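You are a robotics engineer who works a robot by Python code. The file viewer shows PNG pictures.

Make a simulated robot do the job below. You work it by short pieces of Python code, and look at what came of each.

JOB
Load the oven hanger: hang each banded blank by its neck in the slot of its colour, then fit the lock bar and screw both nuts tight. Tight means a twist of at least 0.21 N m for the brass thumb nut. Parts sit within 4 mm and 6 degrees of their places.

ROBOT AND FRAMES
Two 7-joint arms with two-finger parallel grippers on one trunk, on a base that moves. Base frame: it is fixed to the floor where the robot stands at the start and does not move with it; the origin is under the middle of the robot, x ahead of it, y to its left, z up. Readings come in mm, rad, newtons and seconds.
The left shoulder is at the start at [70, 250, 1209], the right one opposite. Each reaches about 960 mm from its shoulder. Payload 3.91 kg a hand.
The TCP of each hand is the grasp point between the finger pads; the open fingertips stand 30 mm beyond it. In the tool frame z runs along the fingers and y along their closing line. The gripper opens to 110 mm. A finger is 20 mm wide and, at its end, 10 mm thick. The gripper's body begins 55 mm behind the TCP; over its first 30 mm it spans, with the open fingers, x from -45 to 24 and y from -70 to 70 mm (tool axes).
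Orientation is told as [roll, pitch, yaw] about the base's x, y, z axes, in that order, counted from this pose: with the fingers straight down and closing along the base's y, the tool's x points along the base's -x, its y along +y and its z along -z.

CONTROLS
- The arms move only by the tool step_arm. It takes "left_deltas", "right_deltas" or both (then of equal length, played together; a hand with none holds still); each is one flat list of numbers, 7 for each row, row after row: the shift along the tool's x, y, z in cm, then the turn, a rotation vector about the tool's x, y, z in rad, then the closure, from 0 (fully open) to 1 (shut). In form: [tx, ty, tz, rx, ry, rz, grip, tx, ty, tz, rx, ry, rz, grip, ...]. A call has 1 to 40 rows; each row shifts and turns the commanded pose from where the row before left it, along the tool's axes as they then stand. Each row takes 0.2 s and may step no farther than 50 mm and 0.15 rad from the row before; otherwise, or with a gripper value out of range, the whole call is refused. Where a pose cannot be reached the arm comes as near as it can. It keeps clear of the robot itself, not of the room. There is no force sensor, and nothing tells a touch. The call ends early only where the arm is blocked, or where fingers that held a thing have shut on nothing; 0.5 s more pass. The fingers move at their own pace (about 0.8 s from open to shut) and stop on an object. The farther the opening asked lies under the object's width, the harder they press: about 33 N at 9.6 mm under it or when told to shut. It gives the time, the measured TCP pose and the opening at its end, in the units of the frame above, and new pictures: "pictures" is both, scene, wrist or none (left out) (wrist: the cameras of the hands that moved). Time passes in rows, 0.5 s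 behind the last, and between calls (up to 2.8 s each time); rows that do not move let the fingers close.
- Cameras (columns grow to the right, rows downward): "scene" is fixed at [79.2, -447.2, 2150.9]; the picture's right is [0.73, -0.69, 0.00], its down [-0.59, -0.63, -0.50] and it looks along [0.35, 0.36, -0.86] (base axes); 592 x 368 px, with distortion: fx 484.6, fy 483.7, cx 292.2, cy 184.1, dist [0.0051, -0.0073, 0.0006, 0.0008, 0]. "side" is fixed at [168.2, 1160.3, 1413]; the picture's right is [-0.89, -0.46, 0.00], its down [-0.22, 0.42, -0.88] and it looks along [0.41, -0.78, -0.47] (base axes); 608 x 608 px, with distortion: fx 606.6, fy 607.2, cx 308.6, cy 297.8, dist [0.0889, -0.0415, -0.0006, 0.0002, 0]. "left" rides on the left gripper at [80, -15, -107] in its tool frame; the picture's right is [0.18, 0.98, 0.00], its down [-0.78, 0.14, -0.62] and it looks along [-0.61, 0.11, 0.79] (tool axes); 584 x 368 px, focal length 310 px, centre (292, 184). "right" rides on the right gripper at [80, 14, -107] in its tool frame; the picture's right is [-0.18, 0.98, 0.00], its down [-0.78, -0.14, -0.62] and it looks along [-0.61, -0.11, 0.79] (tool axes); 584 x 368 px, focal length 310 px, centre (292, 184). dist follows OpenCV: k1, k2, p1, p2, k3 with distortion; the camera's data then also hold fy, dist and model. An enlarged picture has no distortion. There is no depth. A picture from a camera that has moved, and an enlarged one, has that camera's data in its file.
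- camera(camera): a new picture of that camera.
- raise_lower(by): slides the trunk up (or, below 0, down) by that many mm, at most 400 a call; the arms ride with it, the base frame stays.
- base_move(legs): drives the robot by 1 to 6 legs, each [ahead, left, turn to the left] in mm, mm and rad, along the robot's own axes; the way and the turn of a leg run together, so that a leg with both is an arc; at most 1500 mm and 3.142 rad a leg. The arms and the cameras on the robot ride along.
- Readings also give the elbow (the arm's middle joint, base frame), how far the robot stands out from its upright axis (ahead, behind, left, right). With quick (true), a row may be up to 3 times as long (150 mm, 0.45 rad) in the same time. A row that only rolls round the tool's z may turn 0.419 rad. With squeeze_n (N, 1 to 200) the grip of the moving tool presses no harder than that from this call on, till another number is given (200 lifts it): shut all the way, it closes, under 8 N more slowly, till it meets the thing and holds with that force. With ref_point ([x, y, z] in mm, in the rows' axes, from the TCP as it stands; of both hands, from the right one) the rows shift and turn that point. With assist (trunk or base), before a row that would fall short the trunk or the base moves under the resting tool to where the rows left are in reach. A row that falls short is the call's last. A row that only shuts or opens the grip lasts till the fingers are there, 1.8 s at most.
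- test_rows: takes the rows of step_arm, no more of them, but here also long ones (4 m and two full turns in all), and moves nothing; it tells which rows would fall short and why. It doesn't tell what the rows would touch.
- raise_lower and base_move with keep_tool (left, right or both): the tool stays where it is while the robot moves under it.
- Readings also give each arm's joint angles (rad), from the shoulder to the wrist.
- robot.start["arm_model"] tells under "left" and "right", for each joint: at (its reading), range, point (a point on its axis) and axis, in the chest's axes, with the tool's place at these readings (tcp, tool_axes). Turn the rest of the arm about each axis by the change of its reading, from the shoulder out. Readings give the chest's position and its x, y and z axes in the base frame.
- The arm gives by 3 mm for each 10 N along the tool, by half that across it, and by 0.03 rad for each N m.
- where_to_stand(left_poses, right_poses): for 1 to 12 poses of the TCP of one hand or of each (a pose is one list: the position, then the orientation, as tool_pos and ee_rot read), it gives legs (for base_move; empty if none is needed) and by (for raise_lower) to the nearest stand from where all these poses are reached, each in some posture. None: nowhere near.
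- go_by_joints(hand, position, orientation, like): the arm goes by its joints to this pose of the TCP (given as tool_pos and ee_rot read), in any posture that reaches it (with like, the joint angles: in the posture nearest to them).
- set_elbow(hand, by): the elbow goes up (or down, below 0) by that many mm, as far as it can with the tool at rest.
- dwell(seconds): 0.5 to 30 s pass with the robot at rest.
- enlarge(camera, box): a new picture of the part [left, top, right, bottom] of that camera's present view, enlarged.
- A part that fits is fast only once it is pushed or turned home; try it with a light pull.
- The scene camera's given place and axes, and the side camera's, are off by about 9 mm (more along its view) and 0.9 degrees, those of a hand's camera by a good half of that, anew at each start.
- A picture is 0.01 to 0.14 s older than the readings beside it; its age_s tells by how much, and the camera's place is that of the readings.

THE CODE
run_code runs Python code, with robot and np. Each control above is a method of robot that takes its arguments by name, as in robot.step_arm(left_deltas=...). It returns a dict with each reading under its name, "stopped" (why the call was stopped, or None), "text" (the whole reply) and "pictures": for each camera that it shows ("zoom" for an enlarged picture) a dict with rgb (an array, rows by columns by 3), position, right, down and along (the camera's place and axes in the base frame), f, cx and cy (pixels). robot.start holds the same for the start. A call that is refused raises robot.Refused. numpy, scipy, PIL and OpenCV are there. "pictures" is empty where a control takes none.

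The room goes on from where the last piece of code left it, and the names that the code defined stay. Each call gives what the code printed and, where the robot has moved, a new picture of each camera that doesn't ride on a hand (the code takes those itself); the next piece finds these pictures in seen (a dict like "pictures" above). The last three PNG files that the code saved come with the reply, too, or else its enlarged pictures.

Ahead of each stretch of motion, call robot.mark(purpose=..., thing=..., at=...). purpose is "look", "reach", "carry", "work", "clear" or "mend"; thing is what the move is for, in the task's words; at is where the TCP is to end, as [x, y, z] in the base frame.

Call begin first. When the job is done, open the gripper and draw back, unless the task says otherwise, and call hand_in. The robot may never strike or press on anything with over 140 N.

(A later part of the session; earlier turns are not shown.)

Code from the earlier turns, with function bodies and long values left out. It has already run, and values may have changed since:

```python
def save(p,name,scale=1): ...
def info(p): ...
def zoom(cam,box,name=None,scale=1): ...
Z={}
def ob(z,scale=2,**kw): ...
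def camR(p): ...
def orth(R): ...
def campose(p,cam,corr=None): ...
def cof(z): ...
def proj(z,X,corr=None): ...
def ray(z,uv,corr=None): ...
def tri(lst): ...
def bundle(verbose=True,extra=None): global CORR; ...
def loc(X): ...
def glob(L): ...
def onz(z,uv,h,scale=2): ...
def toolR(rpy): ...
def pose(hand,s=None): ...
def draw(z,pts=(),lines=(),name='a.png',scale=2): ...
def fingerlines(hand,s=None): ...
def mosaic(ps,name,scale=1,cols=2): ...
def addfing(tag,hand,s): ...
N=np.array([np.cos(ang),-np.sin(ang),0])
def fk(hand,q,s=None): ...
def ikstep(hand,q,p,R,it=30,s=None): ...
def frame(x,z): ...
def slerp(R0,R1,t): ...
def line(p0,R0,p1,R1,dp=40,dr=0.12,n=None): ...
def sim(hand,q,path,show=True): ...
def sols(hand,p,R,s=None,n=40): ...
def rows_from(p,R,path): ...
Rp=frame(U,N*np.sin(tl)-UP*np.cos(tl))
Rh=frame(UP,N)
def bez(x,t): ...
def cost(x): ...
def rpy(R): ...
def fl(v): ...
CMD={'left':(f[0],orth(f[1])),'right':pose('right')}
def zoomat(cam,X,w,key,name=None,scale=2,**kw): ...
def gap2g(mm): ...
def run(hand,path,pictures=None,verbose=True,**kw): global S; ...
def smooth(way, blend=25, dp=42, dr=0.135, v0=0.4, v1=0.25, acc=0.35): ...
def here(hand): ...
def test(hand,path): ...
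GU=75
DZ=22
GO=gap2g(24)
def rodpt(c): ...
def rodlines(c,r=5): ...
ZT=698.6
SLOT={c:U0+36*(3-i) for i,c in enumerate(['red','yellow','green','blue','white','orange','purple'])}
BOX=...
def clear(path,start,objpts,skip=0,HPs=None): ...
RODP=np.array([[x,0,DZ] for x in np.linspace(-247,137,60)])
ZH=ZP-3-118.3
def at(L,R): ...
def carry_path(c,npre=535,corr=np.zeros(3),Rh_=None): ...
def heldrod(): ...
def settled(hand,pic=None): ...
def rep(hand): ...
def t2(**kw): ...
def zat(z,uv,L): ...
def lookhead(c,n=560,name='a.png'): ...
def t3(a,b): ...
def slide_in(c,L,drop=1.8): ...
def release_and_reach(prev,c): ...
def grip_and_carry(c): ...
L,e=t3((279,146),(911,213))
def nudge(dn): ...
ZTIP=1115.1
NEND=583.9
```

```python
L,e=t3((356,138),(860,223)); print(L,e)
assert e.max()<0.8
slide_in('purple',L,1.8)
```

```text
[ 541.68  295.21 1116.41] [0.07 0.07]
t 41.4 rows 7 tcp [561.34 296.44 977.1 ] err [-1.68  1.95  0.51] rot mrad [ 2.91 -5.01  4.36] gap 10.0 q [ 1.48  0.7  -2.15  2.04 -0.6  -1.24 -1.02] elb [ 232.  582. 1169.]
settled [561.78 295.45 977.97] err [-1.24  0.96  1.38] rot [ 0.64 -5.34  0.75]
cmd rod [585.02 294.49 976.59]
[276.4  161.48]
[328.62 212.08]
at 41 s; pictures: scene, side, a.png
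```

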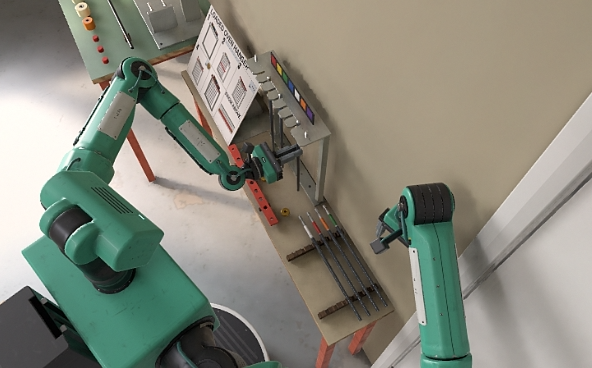

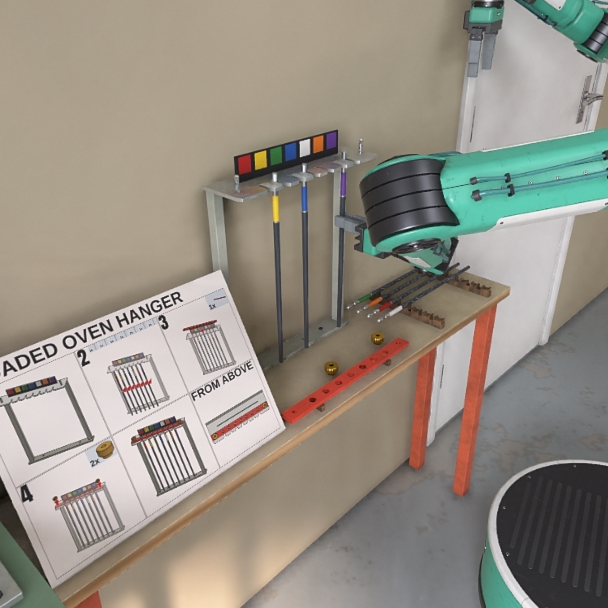

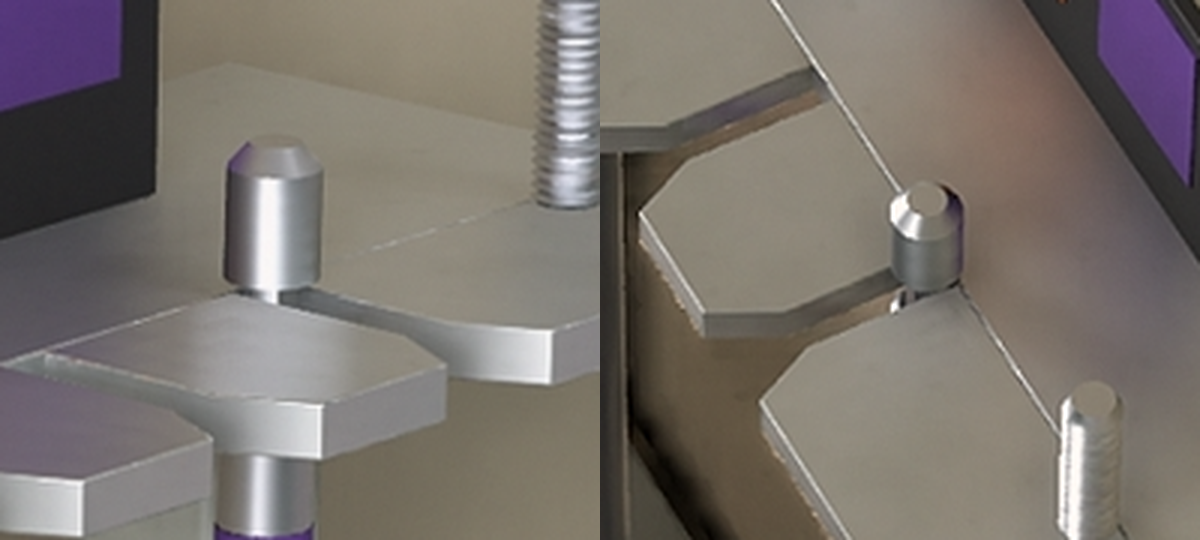

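```python
L,e=t3((275,142),(927,198)); print(L,e)
def release(prev,L):
    p,R,g=here('left'); d=np.array([max(0,583.6-L[0]) if L[0]<582.9 else 0,0,-max(0,L[2]-1113.1) if L[2]>1113.7 else 0]); pre=[]
    if np.abs(d).max()>0: p=p+glob(d); pre=[(p,R,1)]; run('left',pre)
    robot.mark(purpose='clear',thing=prev+' blank',at=fl(p-45*N))
    run('left',[(p,R,GO),(p-8*N,R,GO),(p-25*N,R,GO),(p-45*N,R,GO)])
def reach(c,prev):
    p,R,g=here('left'); pg=at(rodpt(c),Rp)
    robot.mark(purpose='reach',thing=c+' blank',at=fl(pg))
    Rm=slerp(R,Rp,0.6); a=loc(CMD['left'][0]); b=loc(pg-55*Rp[:,2]); m=a+(b-a)*0.6; m[0]=min(m[0],505)
    path=smooth([here('left'),(glob(m),Rm,GO),(pg-55*Rp[:,2],Rp,GO),(pg,Rp,GO,22)],blend=20)
    cl=clear(path,here('left'),None); print(len(path),cl); t=test('left',path); assert t.startswith('every'),t
    assert all(v[0]>12 for k,v in cl.items() if k[1] not in('rack','table','wall')) and cl.get(('hand','wall'),(99,))[0]>4
    run('left',path); rep('left')
    Z['l_g']=robot.camera(camera='left')['pictures']['left']; p,R=settled('left',Z['l_g'])
    draw('l_g',lines=[[p+R@np.array([x,0,DZ]) for x in(-100,52.3)]],name='b.png',scale=1)
    lookhead(prev,580)
    for k in('sd_h3','sc_h3'): print(proj(k,glob([583.5,SLOT[prev],1112.8])))
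release('purple',L); reach('white','purple')
```

```text
[ 583.84  295.87 1114.54] [0.17 0.17]
t 41.9 rows 1 tcp [563.16 295.2  977.  ] err [0.14 0.7  1.85] rot mrad [ 1.34 -3.55  0.36] gap 10.0 q [ 1.48  0.7  -2.15  2.04 -0.6  -1.24 -1.02] elb [ 232.  582. 1169.]
t 43.4 rows 4 tcp [518.97 296.54 977.4 ] err [0.95 2.05 2.25] rot mrad [ 2.81 -2.55  2.36] gap 23.9 q [ 1.47  0.76 -2.18  2.15 -0.64 -1.31 -1.04] elb [ 215.  598. 1166.]
18 {('hand', 'table'): (5.4, 17), ('hand', 'rack'): (0.0, 15), ('hand', 'hung'): (30.3, 0)}
t 47.8 rows 18 tcp [535.14  77.06 741.  ] err [ 0.45  2.06 -0.15] rot mrad [ 1.   -3.13  1.74] gap 23.9 q [ 0.81  0.22 -1.52  1.64  0.24 -1.27 -0.32] elb [257. 403. 939.]
settled [534.97  76.97 741.63] err [0.28 1.97 0.48] rot [-0.2  -3.17  2.53]
[279.45 157.32]
[326.05 210.92]
at 48 s; pictures: scene, side, b.png, a.png
```

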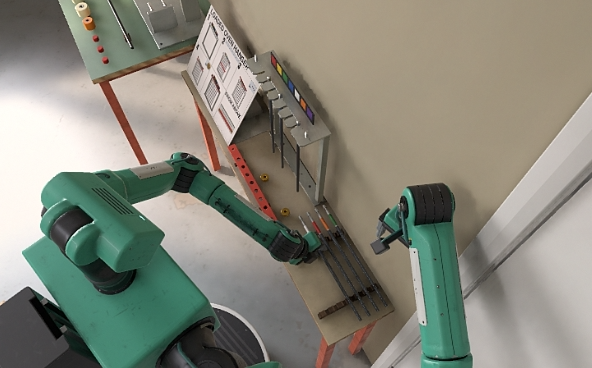

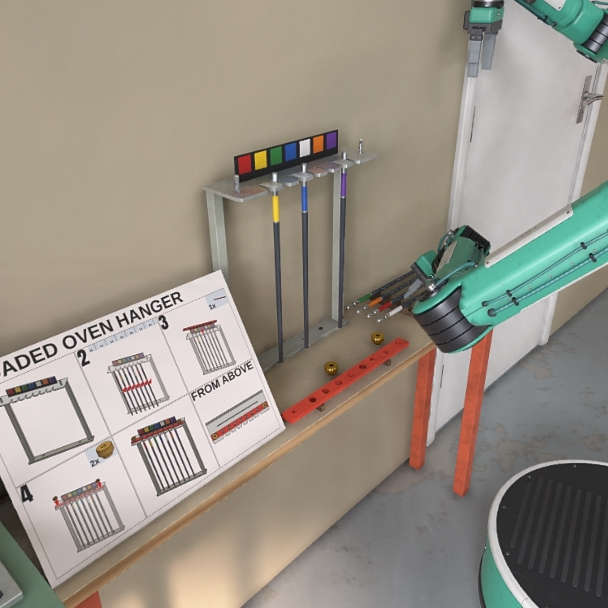

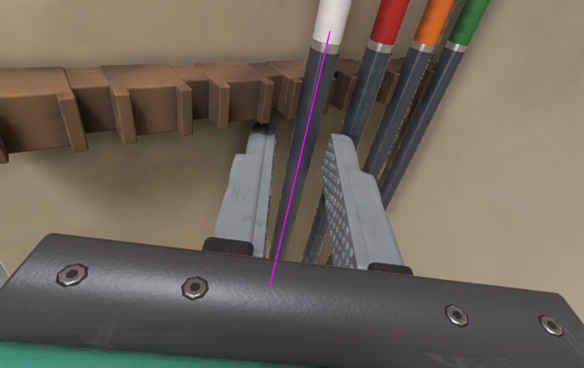

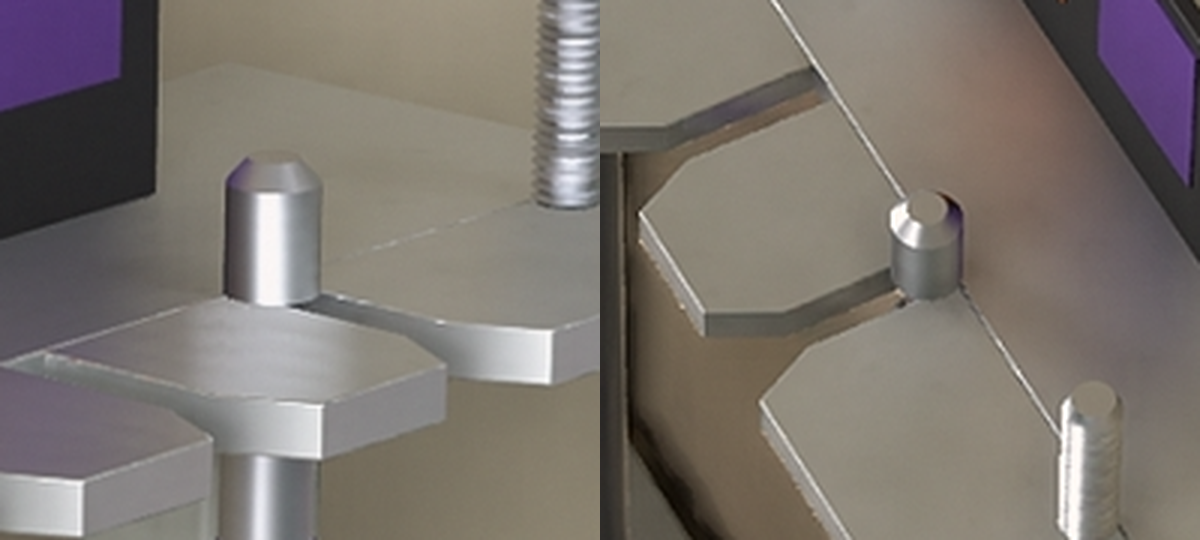

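```python
grip_and_carry('white')
```

```text
t 48.4 rows 1 tcp [535.26  76.99 740.9 ] err [ 0.57  1.99 -0.25] rot mrad [ 1.   -2.13  0.74] gap 9.9 q [ 0.81  0.22 -1.52  1.63  0.24 -1.27 -0.32] elb [254. 404. 938.]
18 {('obj', 'table'): (34.1, 17), ('obj', 'plate'): (10.2, 17), ('obj', 'bar'): (35.1, 13), ('obj', 'nutA'): (42.2, 13), ('obj', 'nutB'): (30.5, 17), ('obj', 'rack'): (25.8, 12), ('obj', 'hung'): (35.2, 17), ('hand', 'rack'): (20.4, 2), ('hand', 'hung'): (27.2, 17)}
t 53.0 rows 18 tcp [522.62 369.59 981.1 ] err [1.82 3.19 1.4 ] rot mrad [ 1.73 -0.47  1.36] gap 9.8 q [ 1.48  0.94 -2.16  2.11 -0.73 -1.11 -0.98] elb [ 149.  627. 1172.]
settled [521.86 370.79 980.71] err [1.06 4.39 1.01] rot [-2.19 -3.49  1.87]
[356.7  147.08]
[252.55 227.77]
at 53 s; pictures: scene, side, a.png
```

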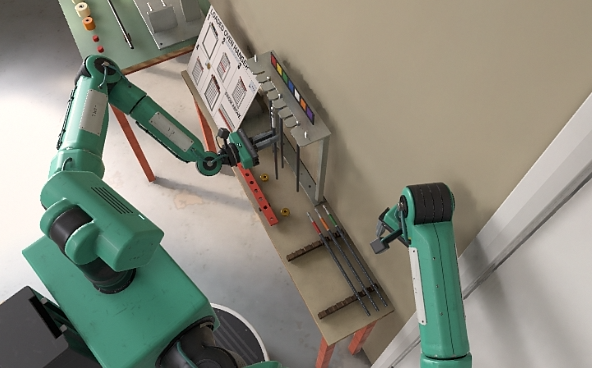

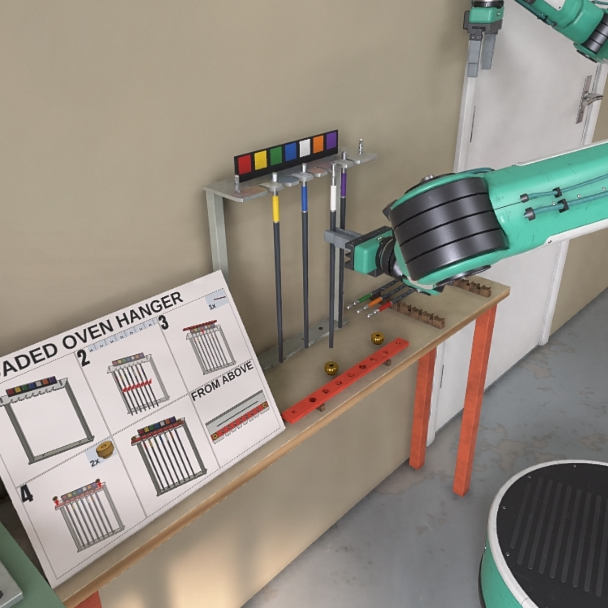

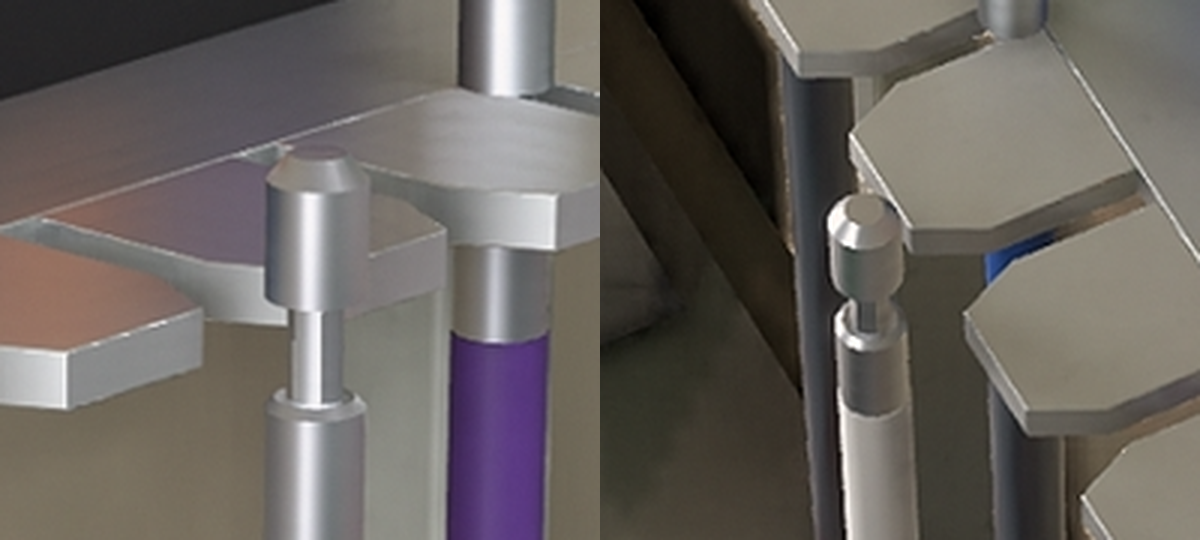

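```python
L,e=t3((318,153),(864,209)); print(L,e)
assert e.max()<0.8
def rebase(hand):
    p,R=settled(hand); p2,R2=pose(hand); CMD[hand]=((p+p2)/2,slerp(R,R2,0.5))
def slide_in(c,L,drop=1.9):
    rebase('left')
    p,R,g=here('left'); dn=NEND-L[0]; du=SLOT[c]-L[1]; dz=ZTIP-L[2]
    ns=[]; x=0
    if L[0]<548: x=548-L[0]; ns.append(x)
    k=int(np.ceil((dn-3-x)/9)); ns+=list(x+(dn-3-x)*np.arange(1,k+1)/k)
    path=[(p+glob([a,du,dz]),R,1) for a in ns]+[(p+glob([dn,du,dz]),R,1),(p+glob([dn,du,dz-drop]),R,1)]
    run('left',path); rep('left'); lookhead(c,580)
    for k in('sd_h3','sc_h3'): print(proj(k,glob([583.5,SLOT[c],1112.8])))
slide_in('white',L)
```

```text
[ 543.91  369.8  1114.58] [0.14 0.14]
t 54.7 rows 7 tcp [561.85 363.81 979.9 ] err [-0.38 -3.89  0.37] rot mrad [-4.54  1.43 -1.08] gap 9.9 q [ 1.47  0.87 -2.11  2.01 -0.68 -1.07 -0.96] elb [ 176.  616. 1171.]
settled [562.62 363.36 978.51] err [ 0.38 -4.34 -1.01] rot [-9.6   1.34  0.46]
[274.25 152.64]
[322.25 211.03]
at 55 s; pictures: scene, side, a.png
```

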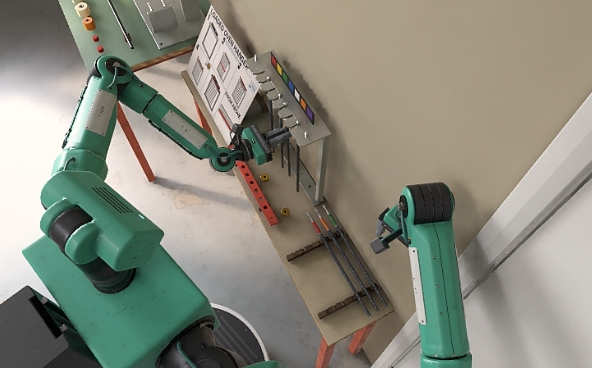

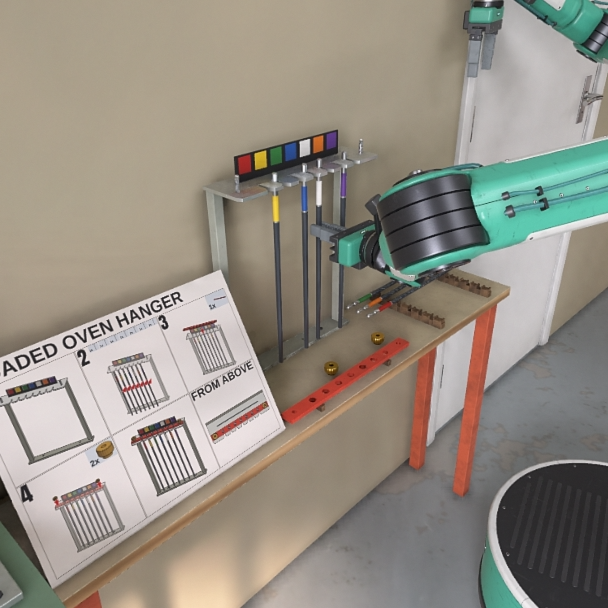

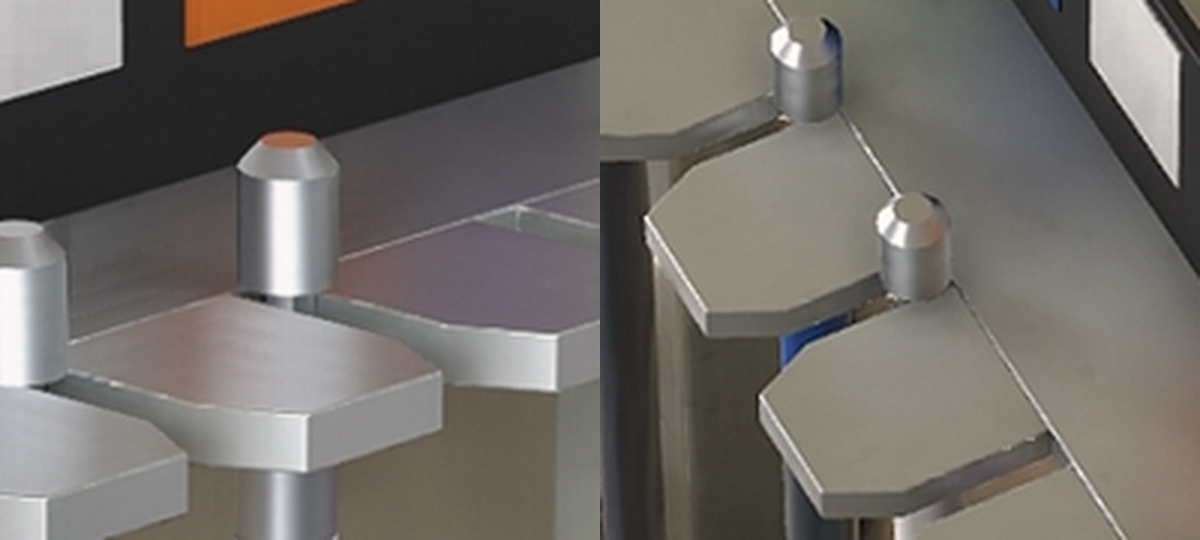

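```python
L,e=t3((288,140),(912,209)); print(L,e)
CMD['left']=(glob([560.8,363.85,978.25]),Rh.copy())
p,R,g=here('left'); run('left',[(p+glob([1.7,2.6,-0.9]),R,1)]); rep('left'); lookhead('white',580)
```

```text
[ 581.82  367.12 1114.35] [0.01 0.01]
t 55.2 rows 1 tcp [561.46 365.88 978.7 ] err [-1.04 -0.57  1.35] rot mrad [ 0.55 -1.71  0.36] gap 9.9 q [ 1.47  0.87 -2.12  2.01 -0.69 -1.07 -0.96] elb [ 176.  616. 1171.]
settled [562.16 365.52 977.96] err [-0.34 -0.93  0.61] rot [-0.99 -3.26 -1.09]
at 55 s; pictures: scene, side, a.png
```

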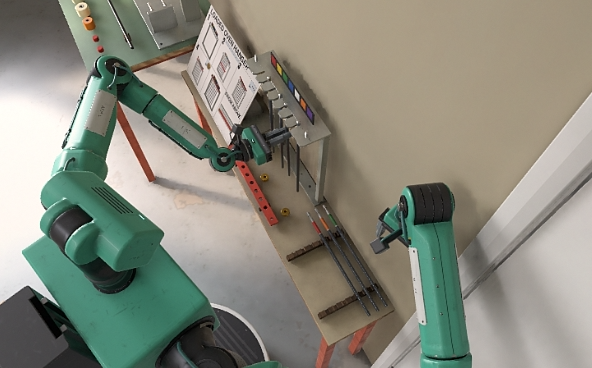

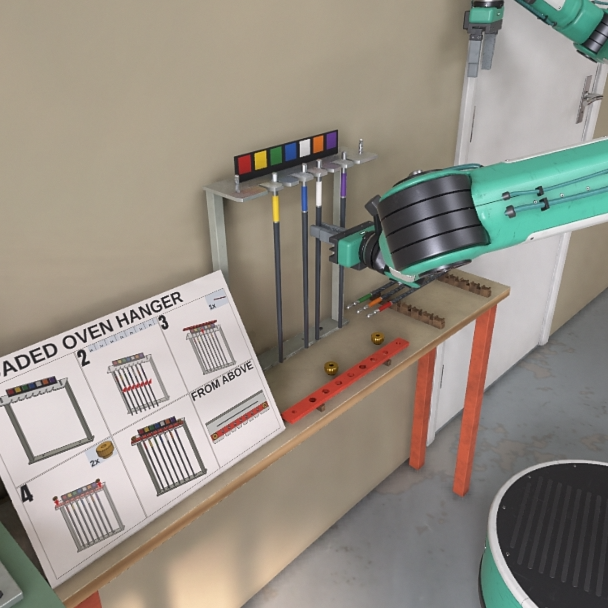

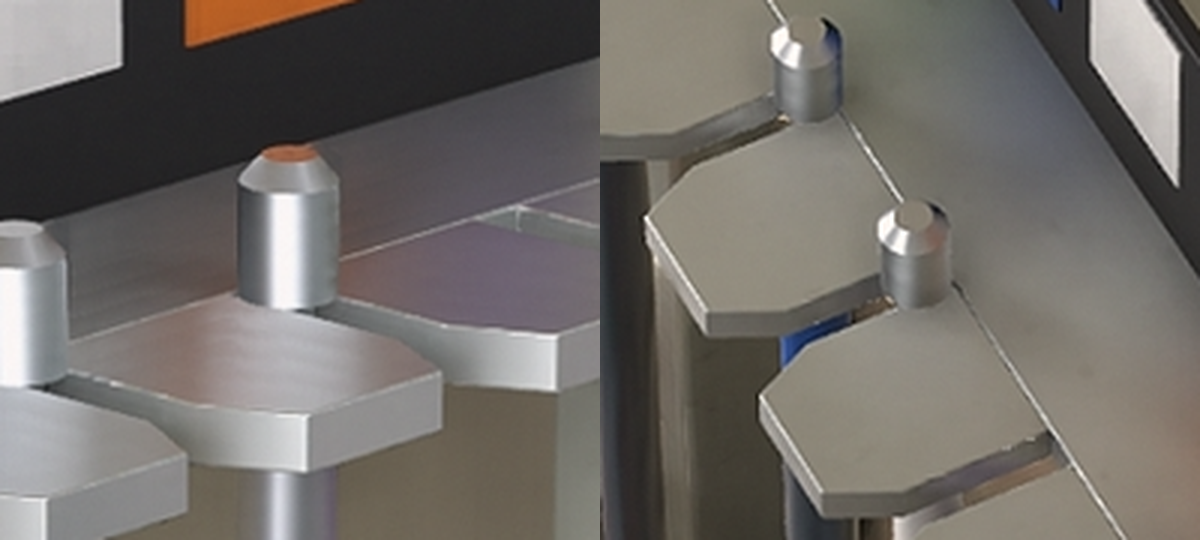

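```python
p,R,g=here('left'); run('left',[(p+glob([2.0,0.3,0.6]),R,1)]); rep('left'); lookhead('white',580)
```

```text
t 55.8 rows 1 tcp [564.62 367.93 978.  ] err [0.12 1.18 0.05] rot mrad [ 2.91 -3.81  1.36] gap 9.8 q [ 1.47  0.87 -2.11  2.   -0.69 -1.06 -0.96] elb [ 176.  616. 1171.]
settled [564.21 367.25 978.68] err [-0.29  0.5   0.73] rot [ 2.01 -5.69  1.1 ]
at 56 s; pictures: scene, side, a.png
```

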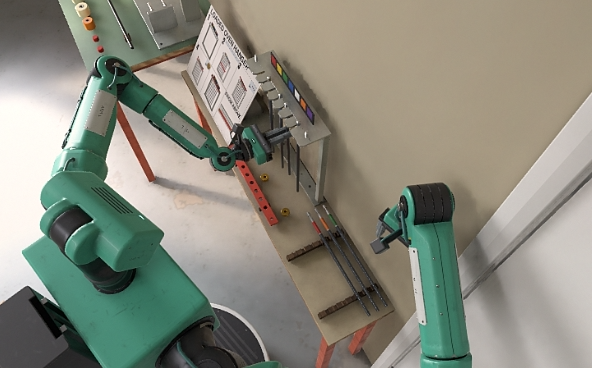

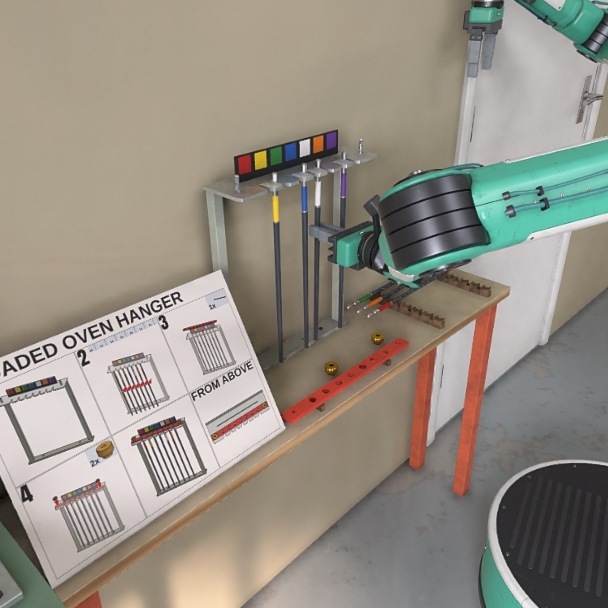

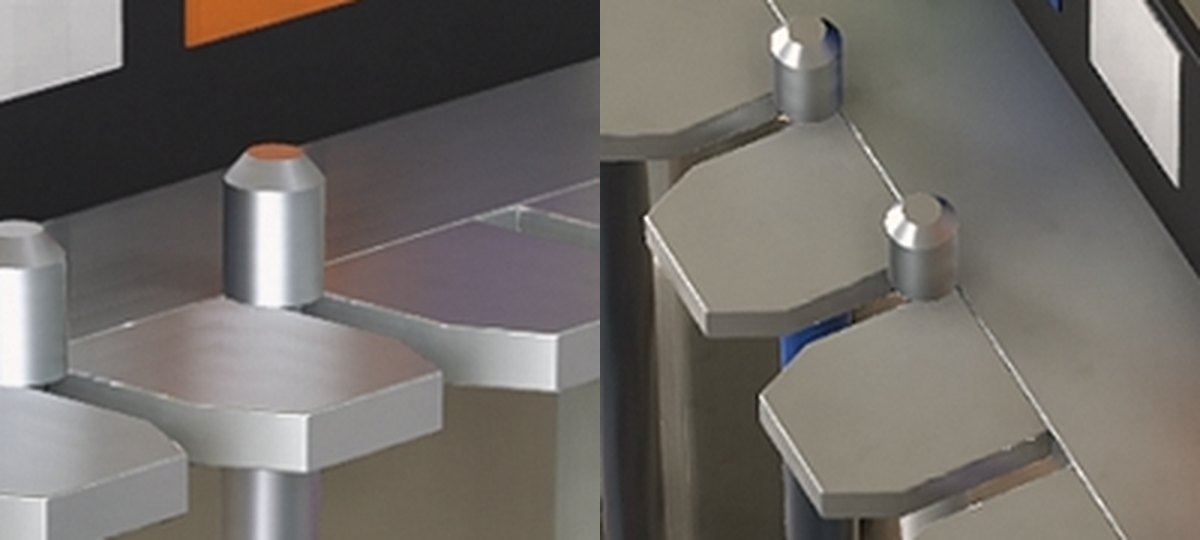

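```python
L,e=t3((274,151),(922,209)); print(L,e)
def slide_in(c,L,drop=2.2):
    p,R,g=here('left'); ps,Rs=settled('left'); err=loc(0.7*ps+0.3*pose('left')[0]-p); L=L-0.8*err; print('err',err,'tip at command',L)
    dn=584.7-L[0]; du=SLOT[c]-L[1]; dz=ZTIP-0.2-L[2]
    ns=[]; x=0
    if L[0]<548: x=548-L[0]; ns.append(x)
    k=int(np.ceil((dn-3-x)/9)); ns+=list(x+(dn-3-x)*np.arange(1,k+1)/k)
    path=[(p+glob([a,du,dz]),R,1) for a in ns]+[(p+glob([dn,du,dz]),R,1),(p+glob([dn,du,dz-drop]),R,1)]
    run('left',path); rep('left'); lookhead(c,580)
    for k in('sd_h3','sc_h3'): print(proj(k,glob([583.5,SLOT[c],1112.8])))
release('white',L); reach('red','white')
```

```text
[ 583.49  367.42 1113.03] [0.06 0.06]
t 57.3 rows 4 tcp [518.84 366.11 977.9 ] err [-0.66 -0.64 -0.05] rot mrad [ 3.74 -3.    2.36] gap 23.9 q [ 1.46  0.94 -2.16  2.12 -0.74 -1.12 -0.98] elb [ 153.  627. 1170.]
18 {('hand', 'table'): (5.4, 17), ('hand', 'rack'): (0.0, 15), ('hand', 'hung'): (28.5, 0)}
t 61.7 rows 18 tcp [564.76  76.84 741.6 ] err [-0.28  1.84  0.44] rot mrad [-0.    2.87  1.75] gap 23.9 q [ 0.85  0.19 -1.52  1.54  0.29 -1.22 -0.34] elb [271. 397. 952.]
settled [563.17  76.22 742.88] err [-1.86  1.22  1.72] rot [-1.6   3.09  3.6 ]
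[274.25 152.64]
[322.25 211.03]
at 62 s; pictures: scene, side, b.png, a.png
```

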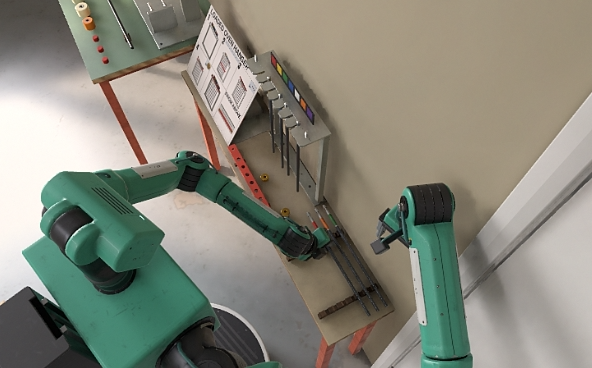

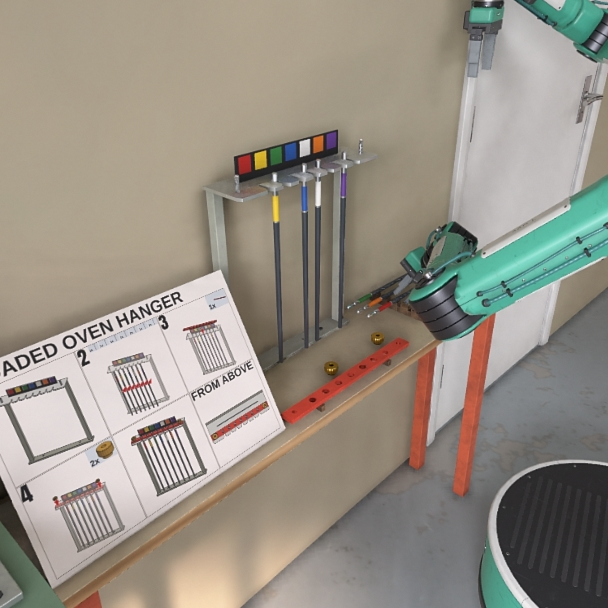

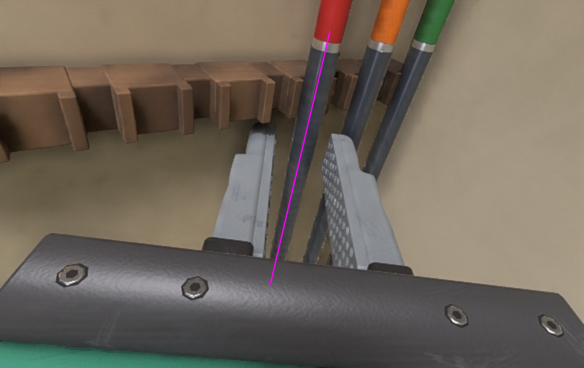

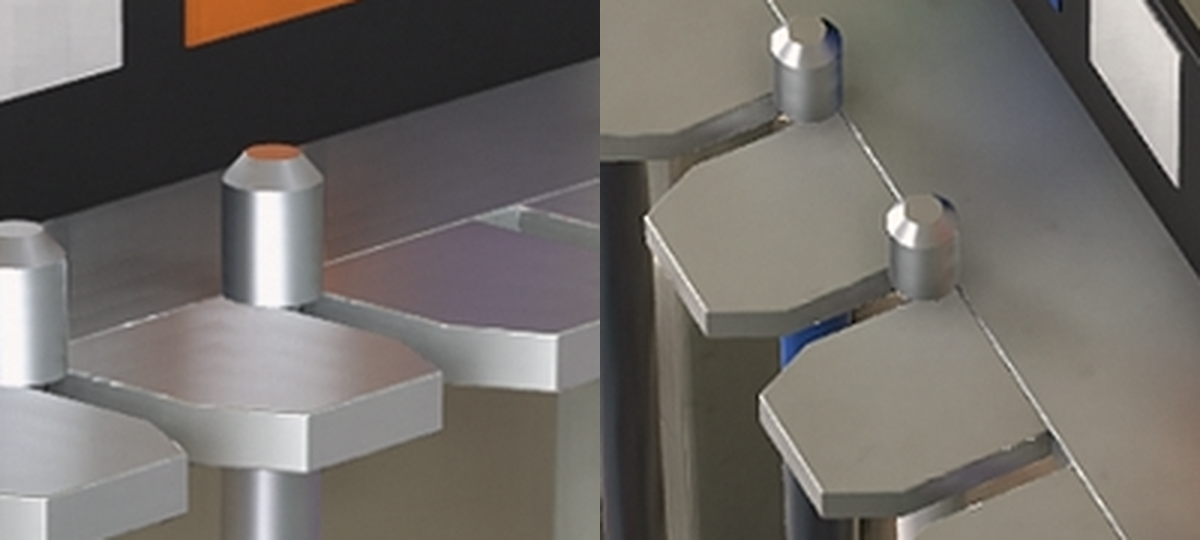

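```python
L,e=t2(sd_bar=(167,1082),sc_bar=(180,112)); print(L,e)
def onplane(z,uv,axis,val,scale=2):
    o,d=ray(z,np.array(uv)/scale); o=loc(o);d=loc(d); return o+d*(val-o[axis])/d[axis]
Z['sd_sh']=zoom('side',[170,230,290,350]); Z['sc_sh']=zoom('scene',[195,0,315,75]); mosaic([Z['sd_sh'],Z['sc_sh']],'a.png')
Z['sd_0']=robot.start['pictures']['side']; print(onplane('sd_0',(219,271),1,L[1],1))
Z['l_0']=robot.start['pictures']['left']; print(t2(sd_0=(438,542),l_0=(854,507)))
print('body',[ (lambda o,d,p,R:(R.T@(o-p))+(R.T@d)*(-55-(R.T@(o-p))[2])/(R.T@d)[2])(*ray('l_0',np.array(uv)/2),*pose('left',robot.start)) for uv in[(100,466),(1117,587)]])
```

```text
[455.12 589.49 703.84] [0.18 0.18]
[609.56 589.49 960.11]
(array([608.22, 591.35, 962.29]), array([1.24, 1.24]))
body [array([ 22.96, -54.66, -55.  ]), array([ 22.74,  54.34, -55.  ])]
at 62 s; pictures: a.png
```

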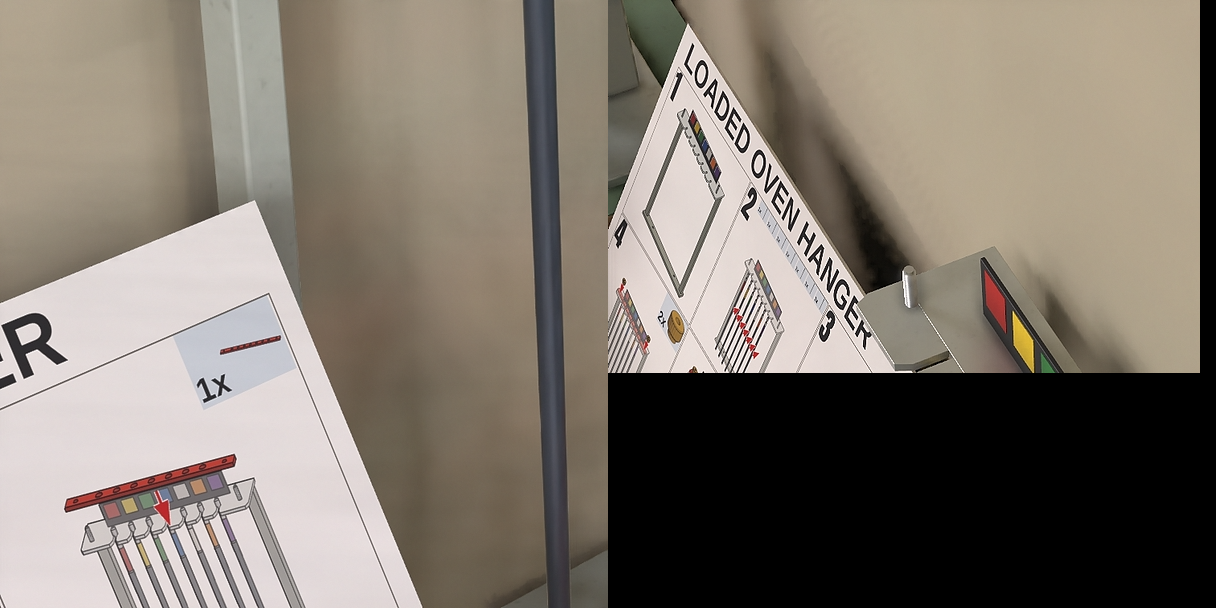

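```python
BOX['sheet']=([455,589,ZT],[666,1000,962])
grip_and_carry('red')
```

```text
t 62.2 rows 1 tcp [564.95  76.89 741.5 ] err [-0.09  1.89  0.34] rot mrad [-0.    4.87  1.75] gap 9.9 q [ 0.85  0.18 -1.52  1.54  0.29 -1.22 -0.34] elb [271. 397. 952.]
19 {('obj', 'table'): (34.1, 18), ('obj', 'plate'): (10.2, 18), ('obj', 'bar'): (35.1, 14), ('obj', 'nutB'): (39.4, 14), ('obj', 'rack'): (30.3, 2), ('obj', 'hung'): (22.7, 5), ('hand', 'sheet'): (18.6, 18), ('hand', 'rack'): (17.5, 2), ('hand', 'hung'): (27.2, 18)}
t 66.4 rows 19 tcp [520.62 512.29 979.3 ] err [-0.18  1.89 -0.4 ] rot mrad [-1.31 -2.47 -0.46] gap 9.8 q [ 1.36  1.22 -1.96  1.93 -1.01 -0.72 -0.72] elb [  41.  656. 1170.]
settled [521.43 514.13 979.7 ] err [0.63 3.73 0.  ] rot [-3.89 -3.22  0.91]
[349.12 139.63]
[249.72 222.65]
at 66 s; pictures: scene, side, a.png
```

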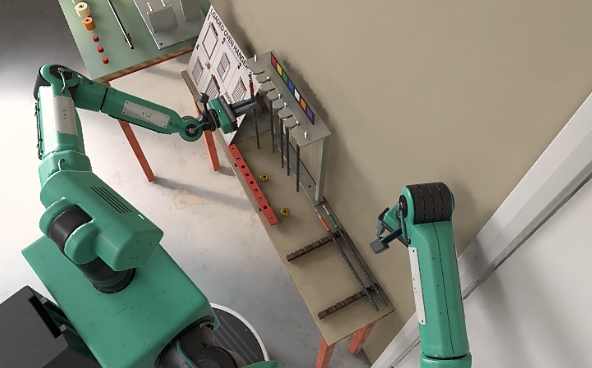

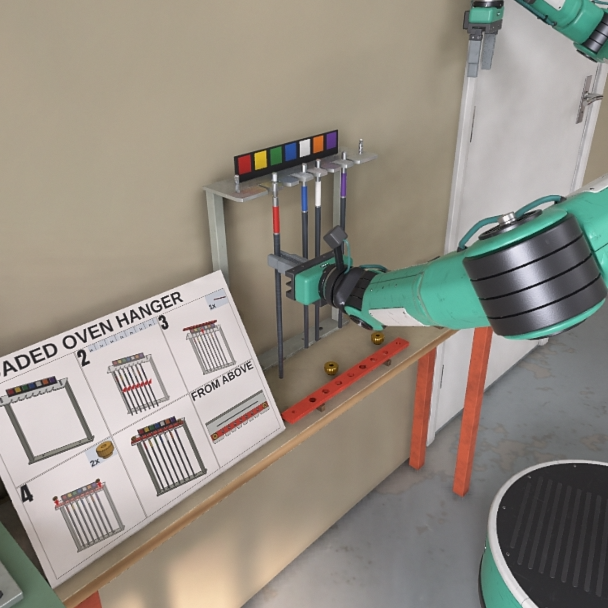

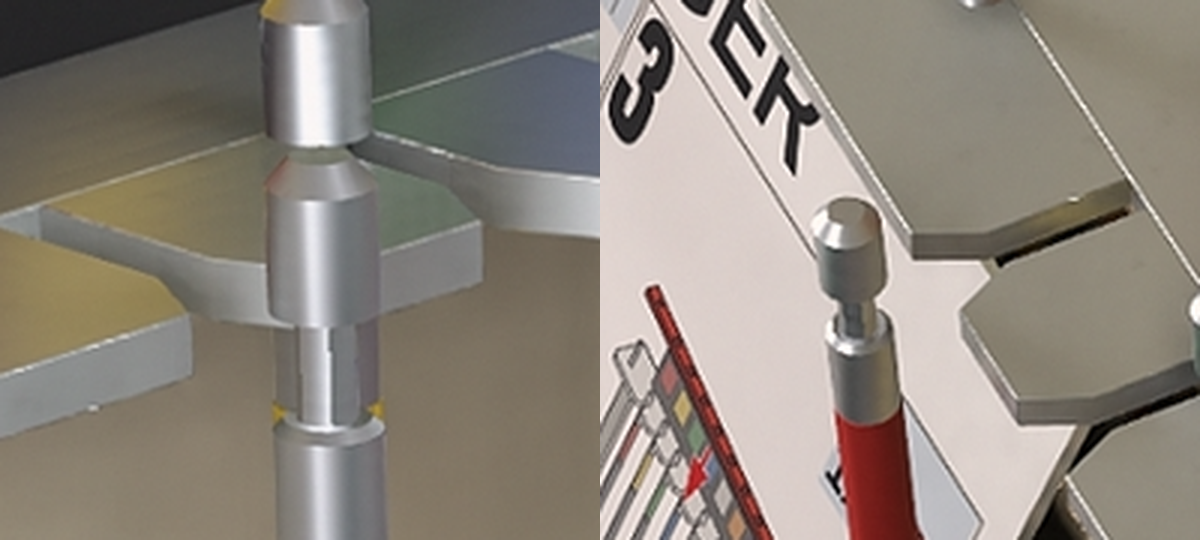

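```python
L,e=t3((320,156),(845,212)); print(L,e)
assert e.max()<0.8
slide_in('red',L)
```

```text
[ 541.57  514.31 1114.18] [0.02 0.02]
err [ 0.39  3.18 -0.12] tip at command [ 541.26  511.77 1114.27]
t 68.2 rows 7 tcp [564.37 511.76 978.8 ] err [0.13 1.83 0.67] rot mrad [-0.11 -7.8  -1.46] gap 9.8 q [ 1.35  1.12 -1.92  1.82 -0.98 -0.7  -0.72] elb [  80.  649. 1162.]
settled [563.17 512.14 977.98] err [-1.07  2.21 -0.15] rot [-2.61 -7.81  0.46]
[269.78 143.3 ]
[318.4  209.18]
at 68 s; pictures: scene, side, a.png
```

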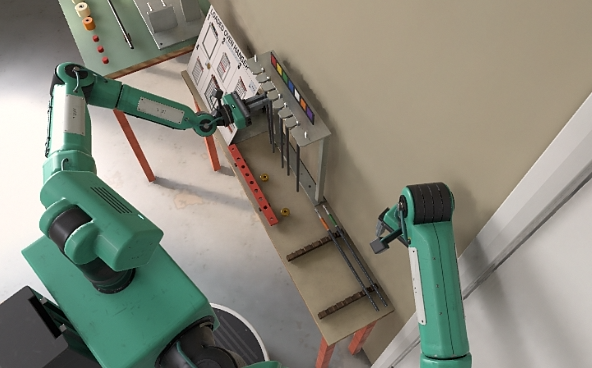

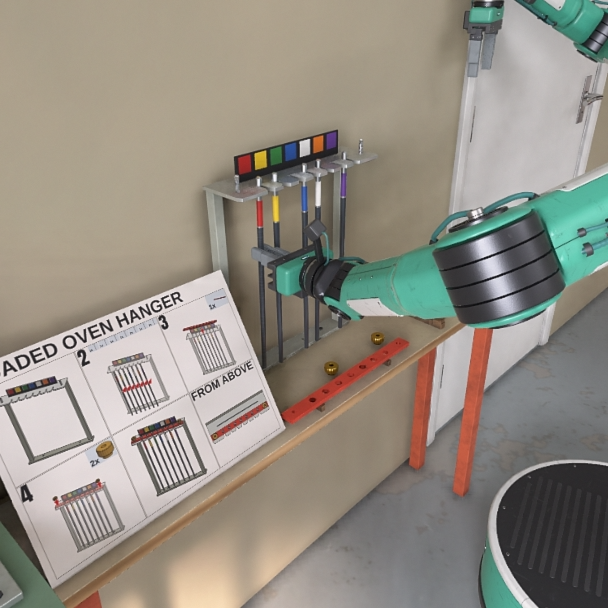

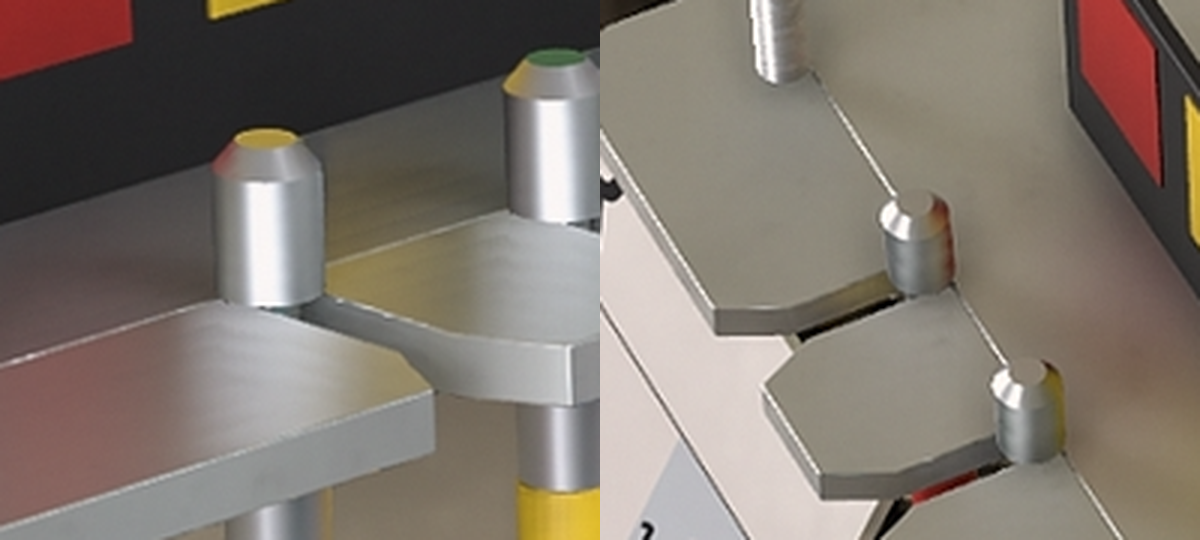

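```python
L,e=t3((267,138),(914,204)); print(L,e)
release('red',L); reach('orange','red')
```

```text
[ 583.13  511.91 1113.5 ] [0.01 0.01]
t 69.7 rows 4 tcp [518.06 511.04 978.8 ] err [-1.17  1.11  0.67] rot mrad [ 3.68  0.92 -1.64] gap 24.0 q [ 1.36  1.22 -1.96  1.94 -1.   -0.73 -0.74] elb [  39.  659. 1170.]
18 {('hand', 'table'): (5.4, 17), ('hand', 'wall'): (35.8, 17), ('hand', 'sheet'): (24.1, 0), ('hand', 'rack'): (0.0, 15), ('hand', 'hung'): (28.8, 1)}
t 73.9 rows 18 tcp [595.29  75.94 742.9 ] err [0.3  0.94 1.72] rot mrad [ 1.01 -4.13  2.74] gap 24.0 q [ 0.9   0.15 -1.53  1.45  0.34 -1.17 -0.36] elb [287. 387. 963.]
settled [595.36  77.   743.8 ] err [0.37 2.   2.62] rot [-0.99 -1.94  4.14]
[269.78 143.3 ]
[318.4  209.18]
at 74 s; pictures: scene, side, b.png, a.png
```

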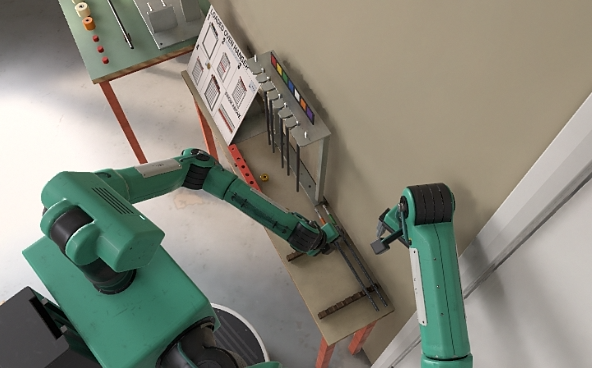

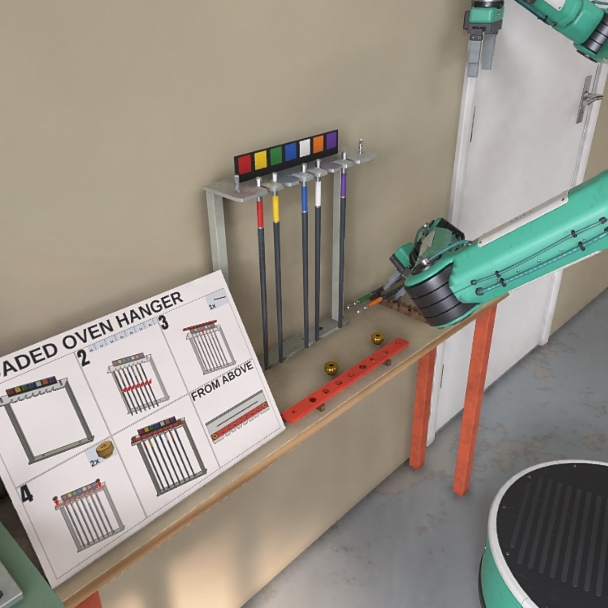

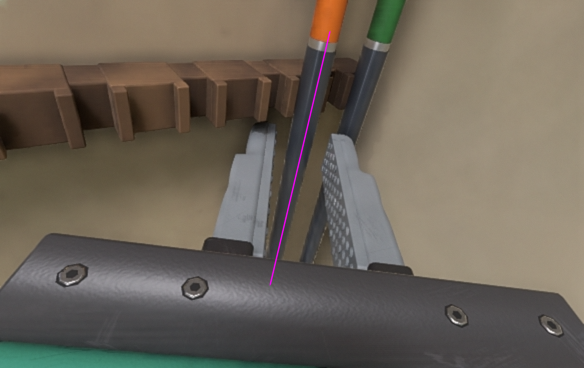

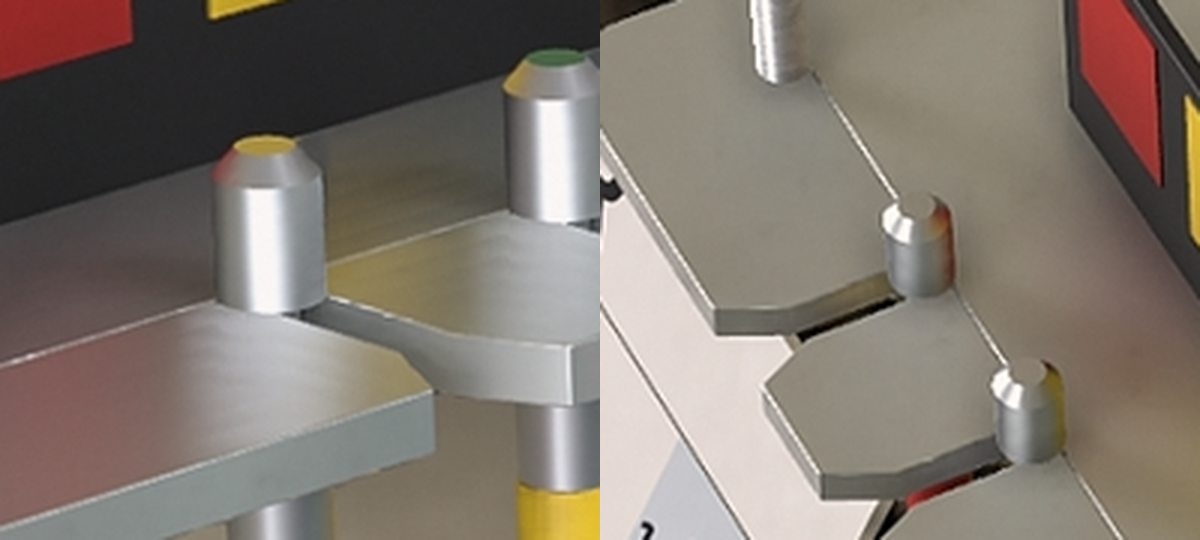

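```python
def carry_path(c,npre=535,corr=np.zeros(3)):
    r=rodpt(c); u=SLOT[c]; Rm=slerp(Rp,Rh,0.45)
    way=[here('left'),(at(r+[-12,0,45],Rp),Rp,1,30),(at([510,GU+0.2*(u-GU),955],Rm),Rm,1),(at([500,u-10,ZH+32],Rh),Rh,1),(at(np.array([npre,u,ZH])+corr,Rh),Rh,1,25)]
    return [(p,R,1.0) for p,R,g in smooth(way,blend=30)]
path=carry_path('orange',542); print([loc(p[0]) for p in path[:4]]); print(clear(path,here('left'),RODP,skip=1))
grip_and_carry('orange')
```

```text
[array([592.01,  75.  , 752.36]), array([585.99,  75.5 , 773.19]), array([572.97,  80.14, 805.81]), array([558.11,  87.74, 835.04])]
{('obj', 'table'): (31.7, 18), ('obj', 'plate'): (11.0, 18), ('obj', 'postR'): (30.6, 1), ('obj', 'bar'): (37.0, 14), ('obj', 'nutA'): (41.0, 14), ('obj', 'rack'): (11.7, 1), ('obj', 'hung'): (36.0, 18), ('hand', 'table'): (23.5, 1), ('hand', 'wall'): (40.7, 1), ('hand', 'rack'): (0.0, 1), ('hand', 'hung'): (28.0, 18)}
t 75.1 rows 1 tcp [596.17  77.23 743.  ] err [1.18 2.23 1.82] rot mrad [ 5.   -2.13  1.74] gap 10.0 q [ 0.9   0.15 -1.53  1.45  0.34 -1.17 -0.36] elb [288. 386. 962.]
19 {('obj', 'table'): (34.1, 18), ('obj', 'plate'): (10.2, 18), ('obj', 'postR'): (33.5, 2), ('obj', 'bar'): (36.9, 14), ('obj', 'nutA'): (41.0, 14), ('obj', 'rack'): (26.1, 13), ('obj', 'hung'): (35.2, 18), ('hand', 'rack'): (17.5, 2), ('hand', 'hung'): (27.2, 18)}
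t 80.0 rows 19 tcp [520.78 330.04 981.9 ] err [-0.02 -0.36  2.2 ] rot mrad [-1.91  5.47  2.54] gap 10.0 q [ 1.45  0.86 -2.13  2.15 -0.67 -1.2  -1.05] elb [ 176.  614. 1164.]
settled [519.22 331.63 982.22] err [-1.58  1.23  2.52] rot [-4.95  4.25  4.24]
[359.94 148.65]
[253.88 230.57]
at 80 s; pictures: scene, side, a.png
```

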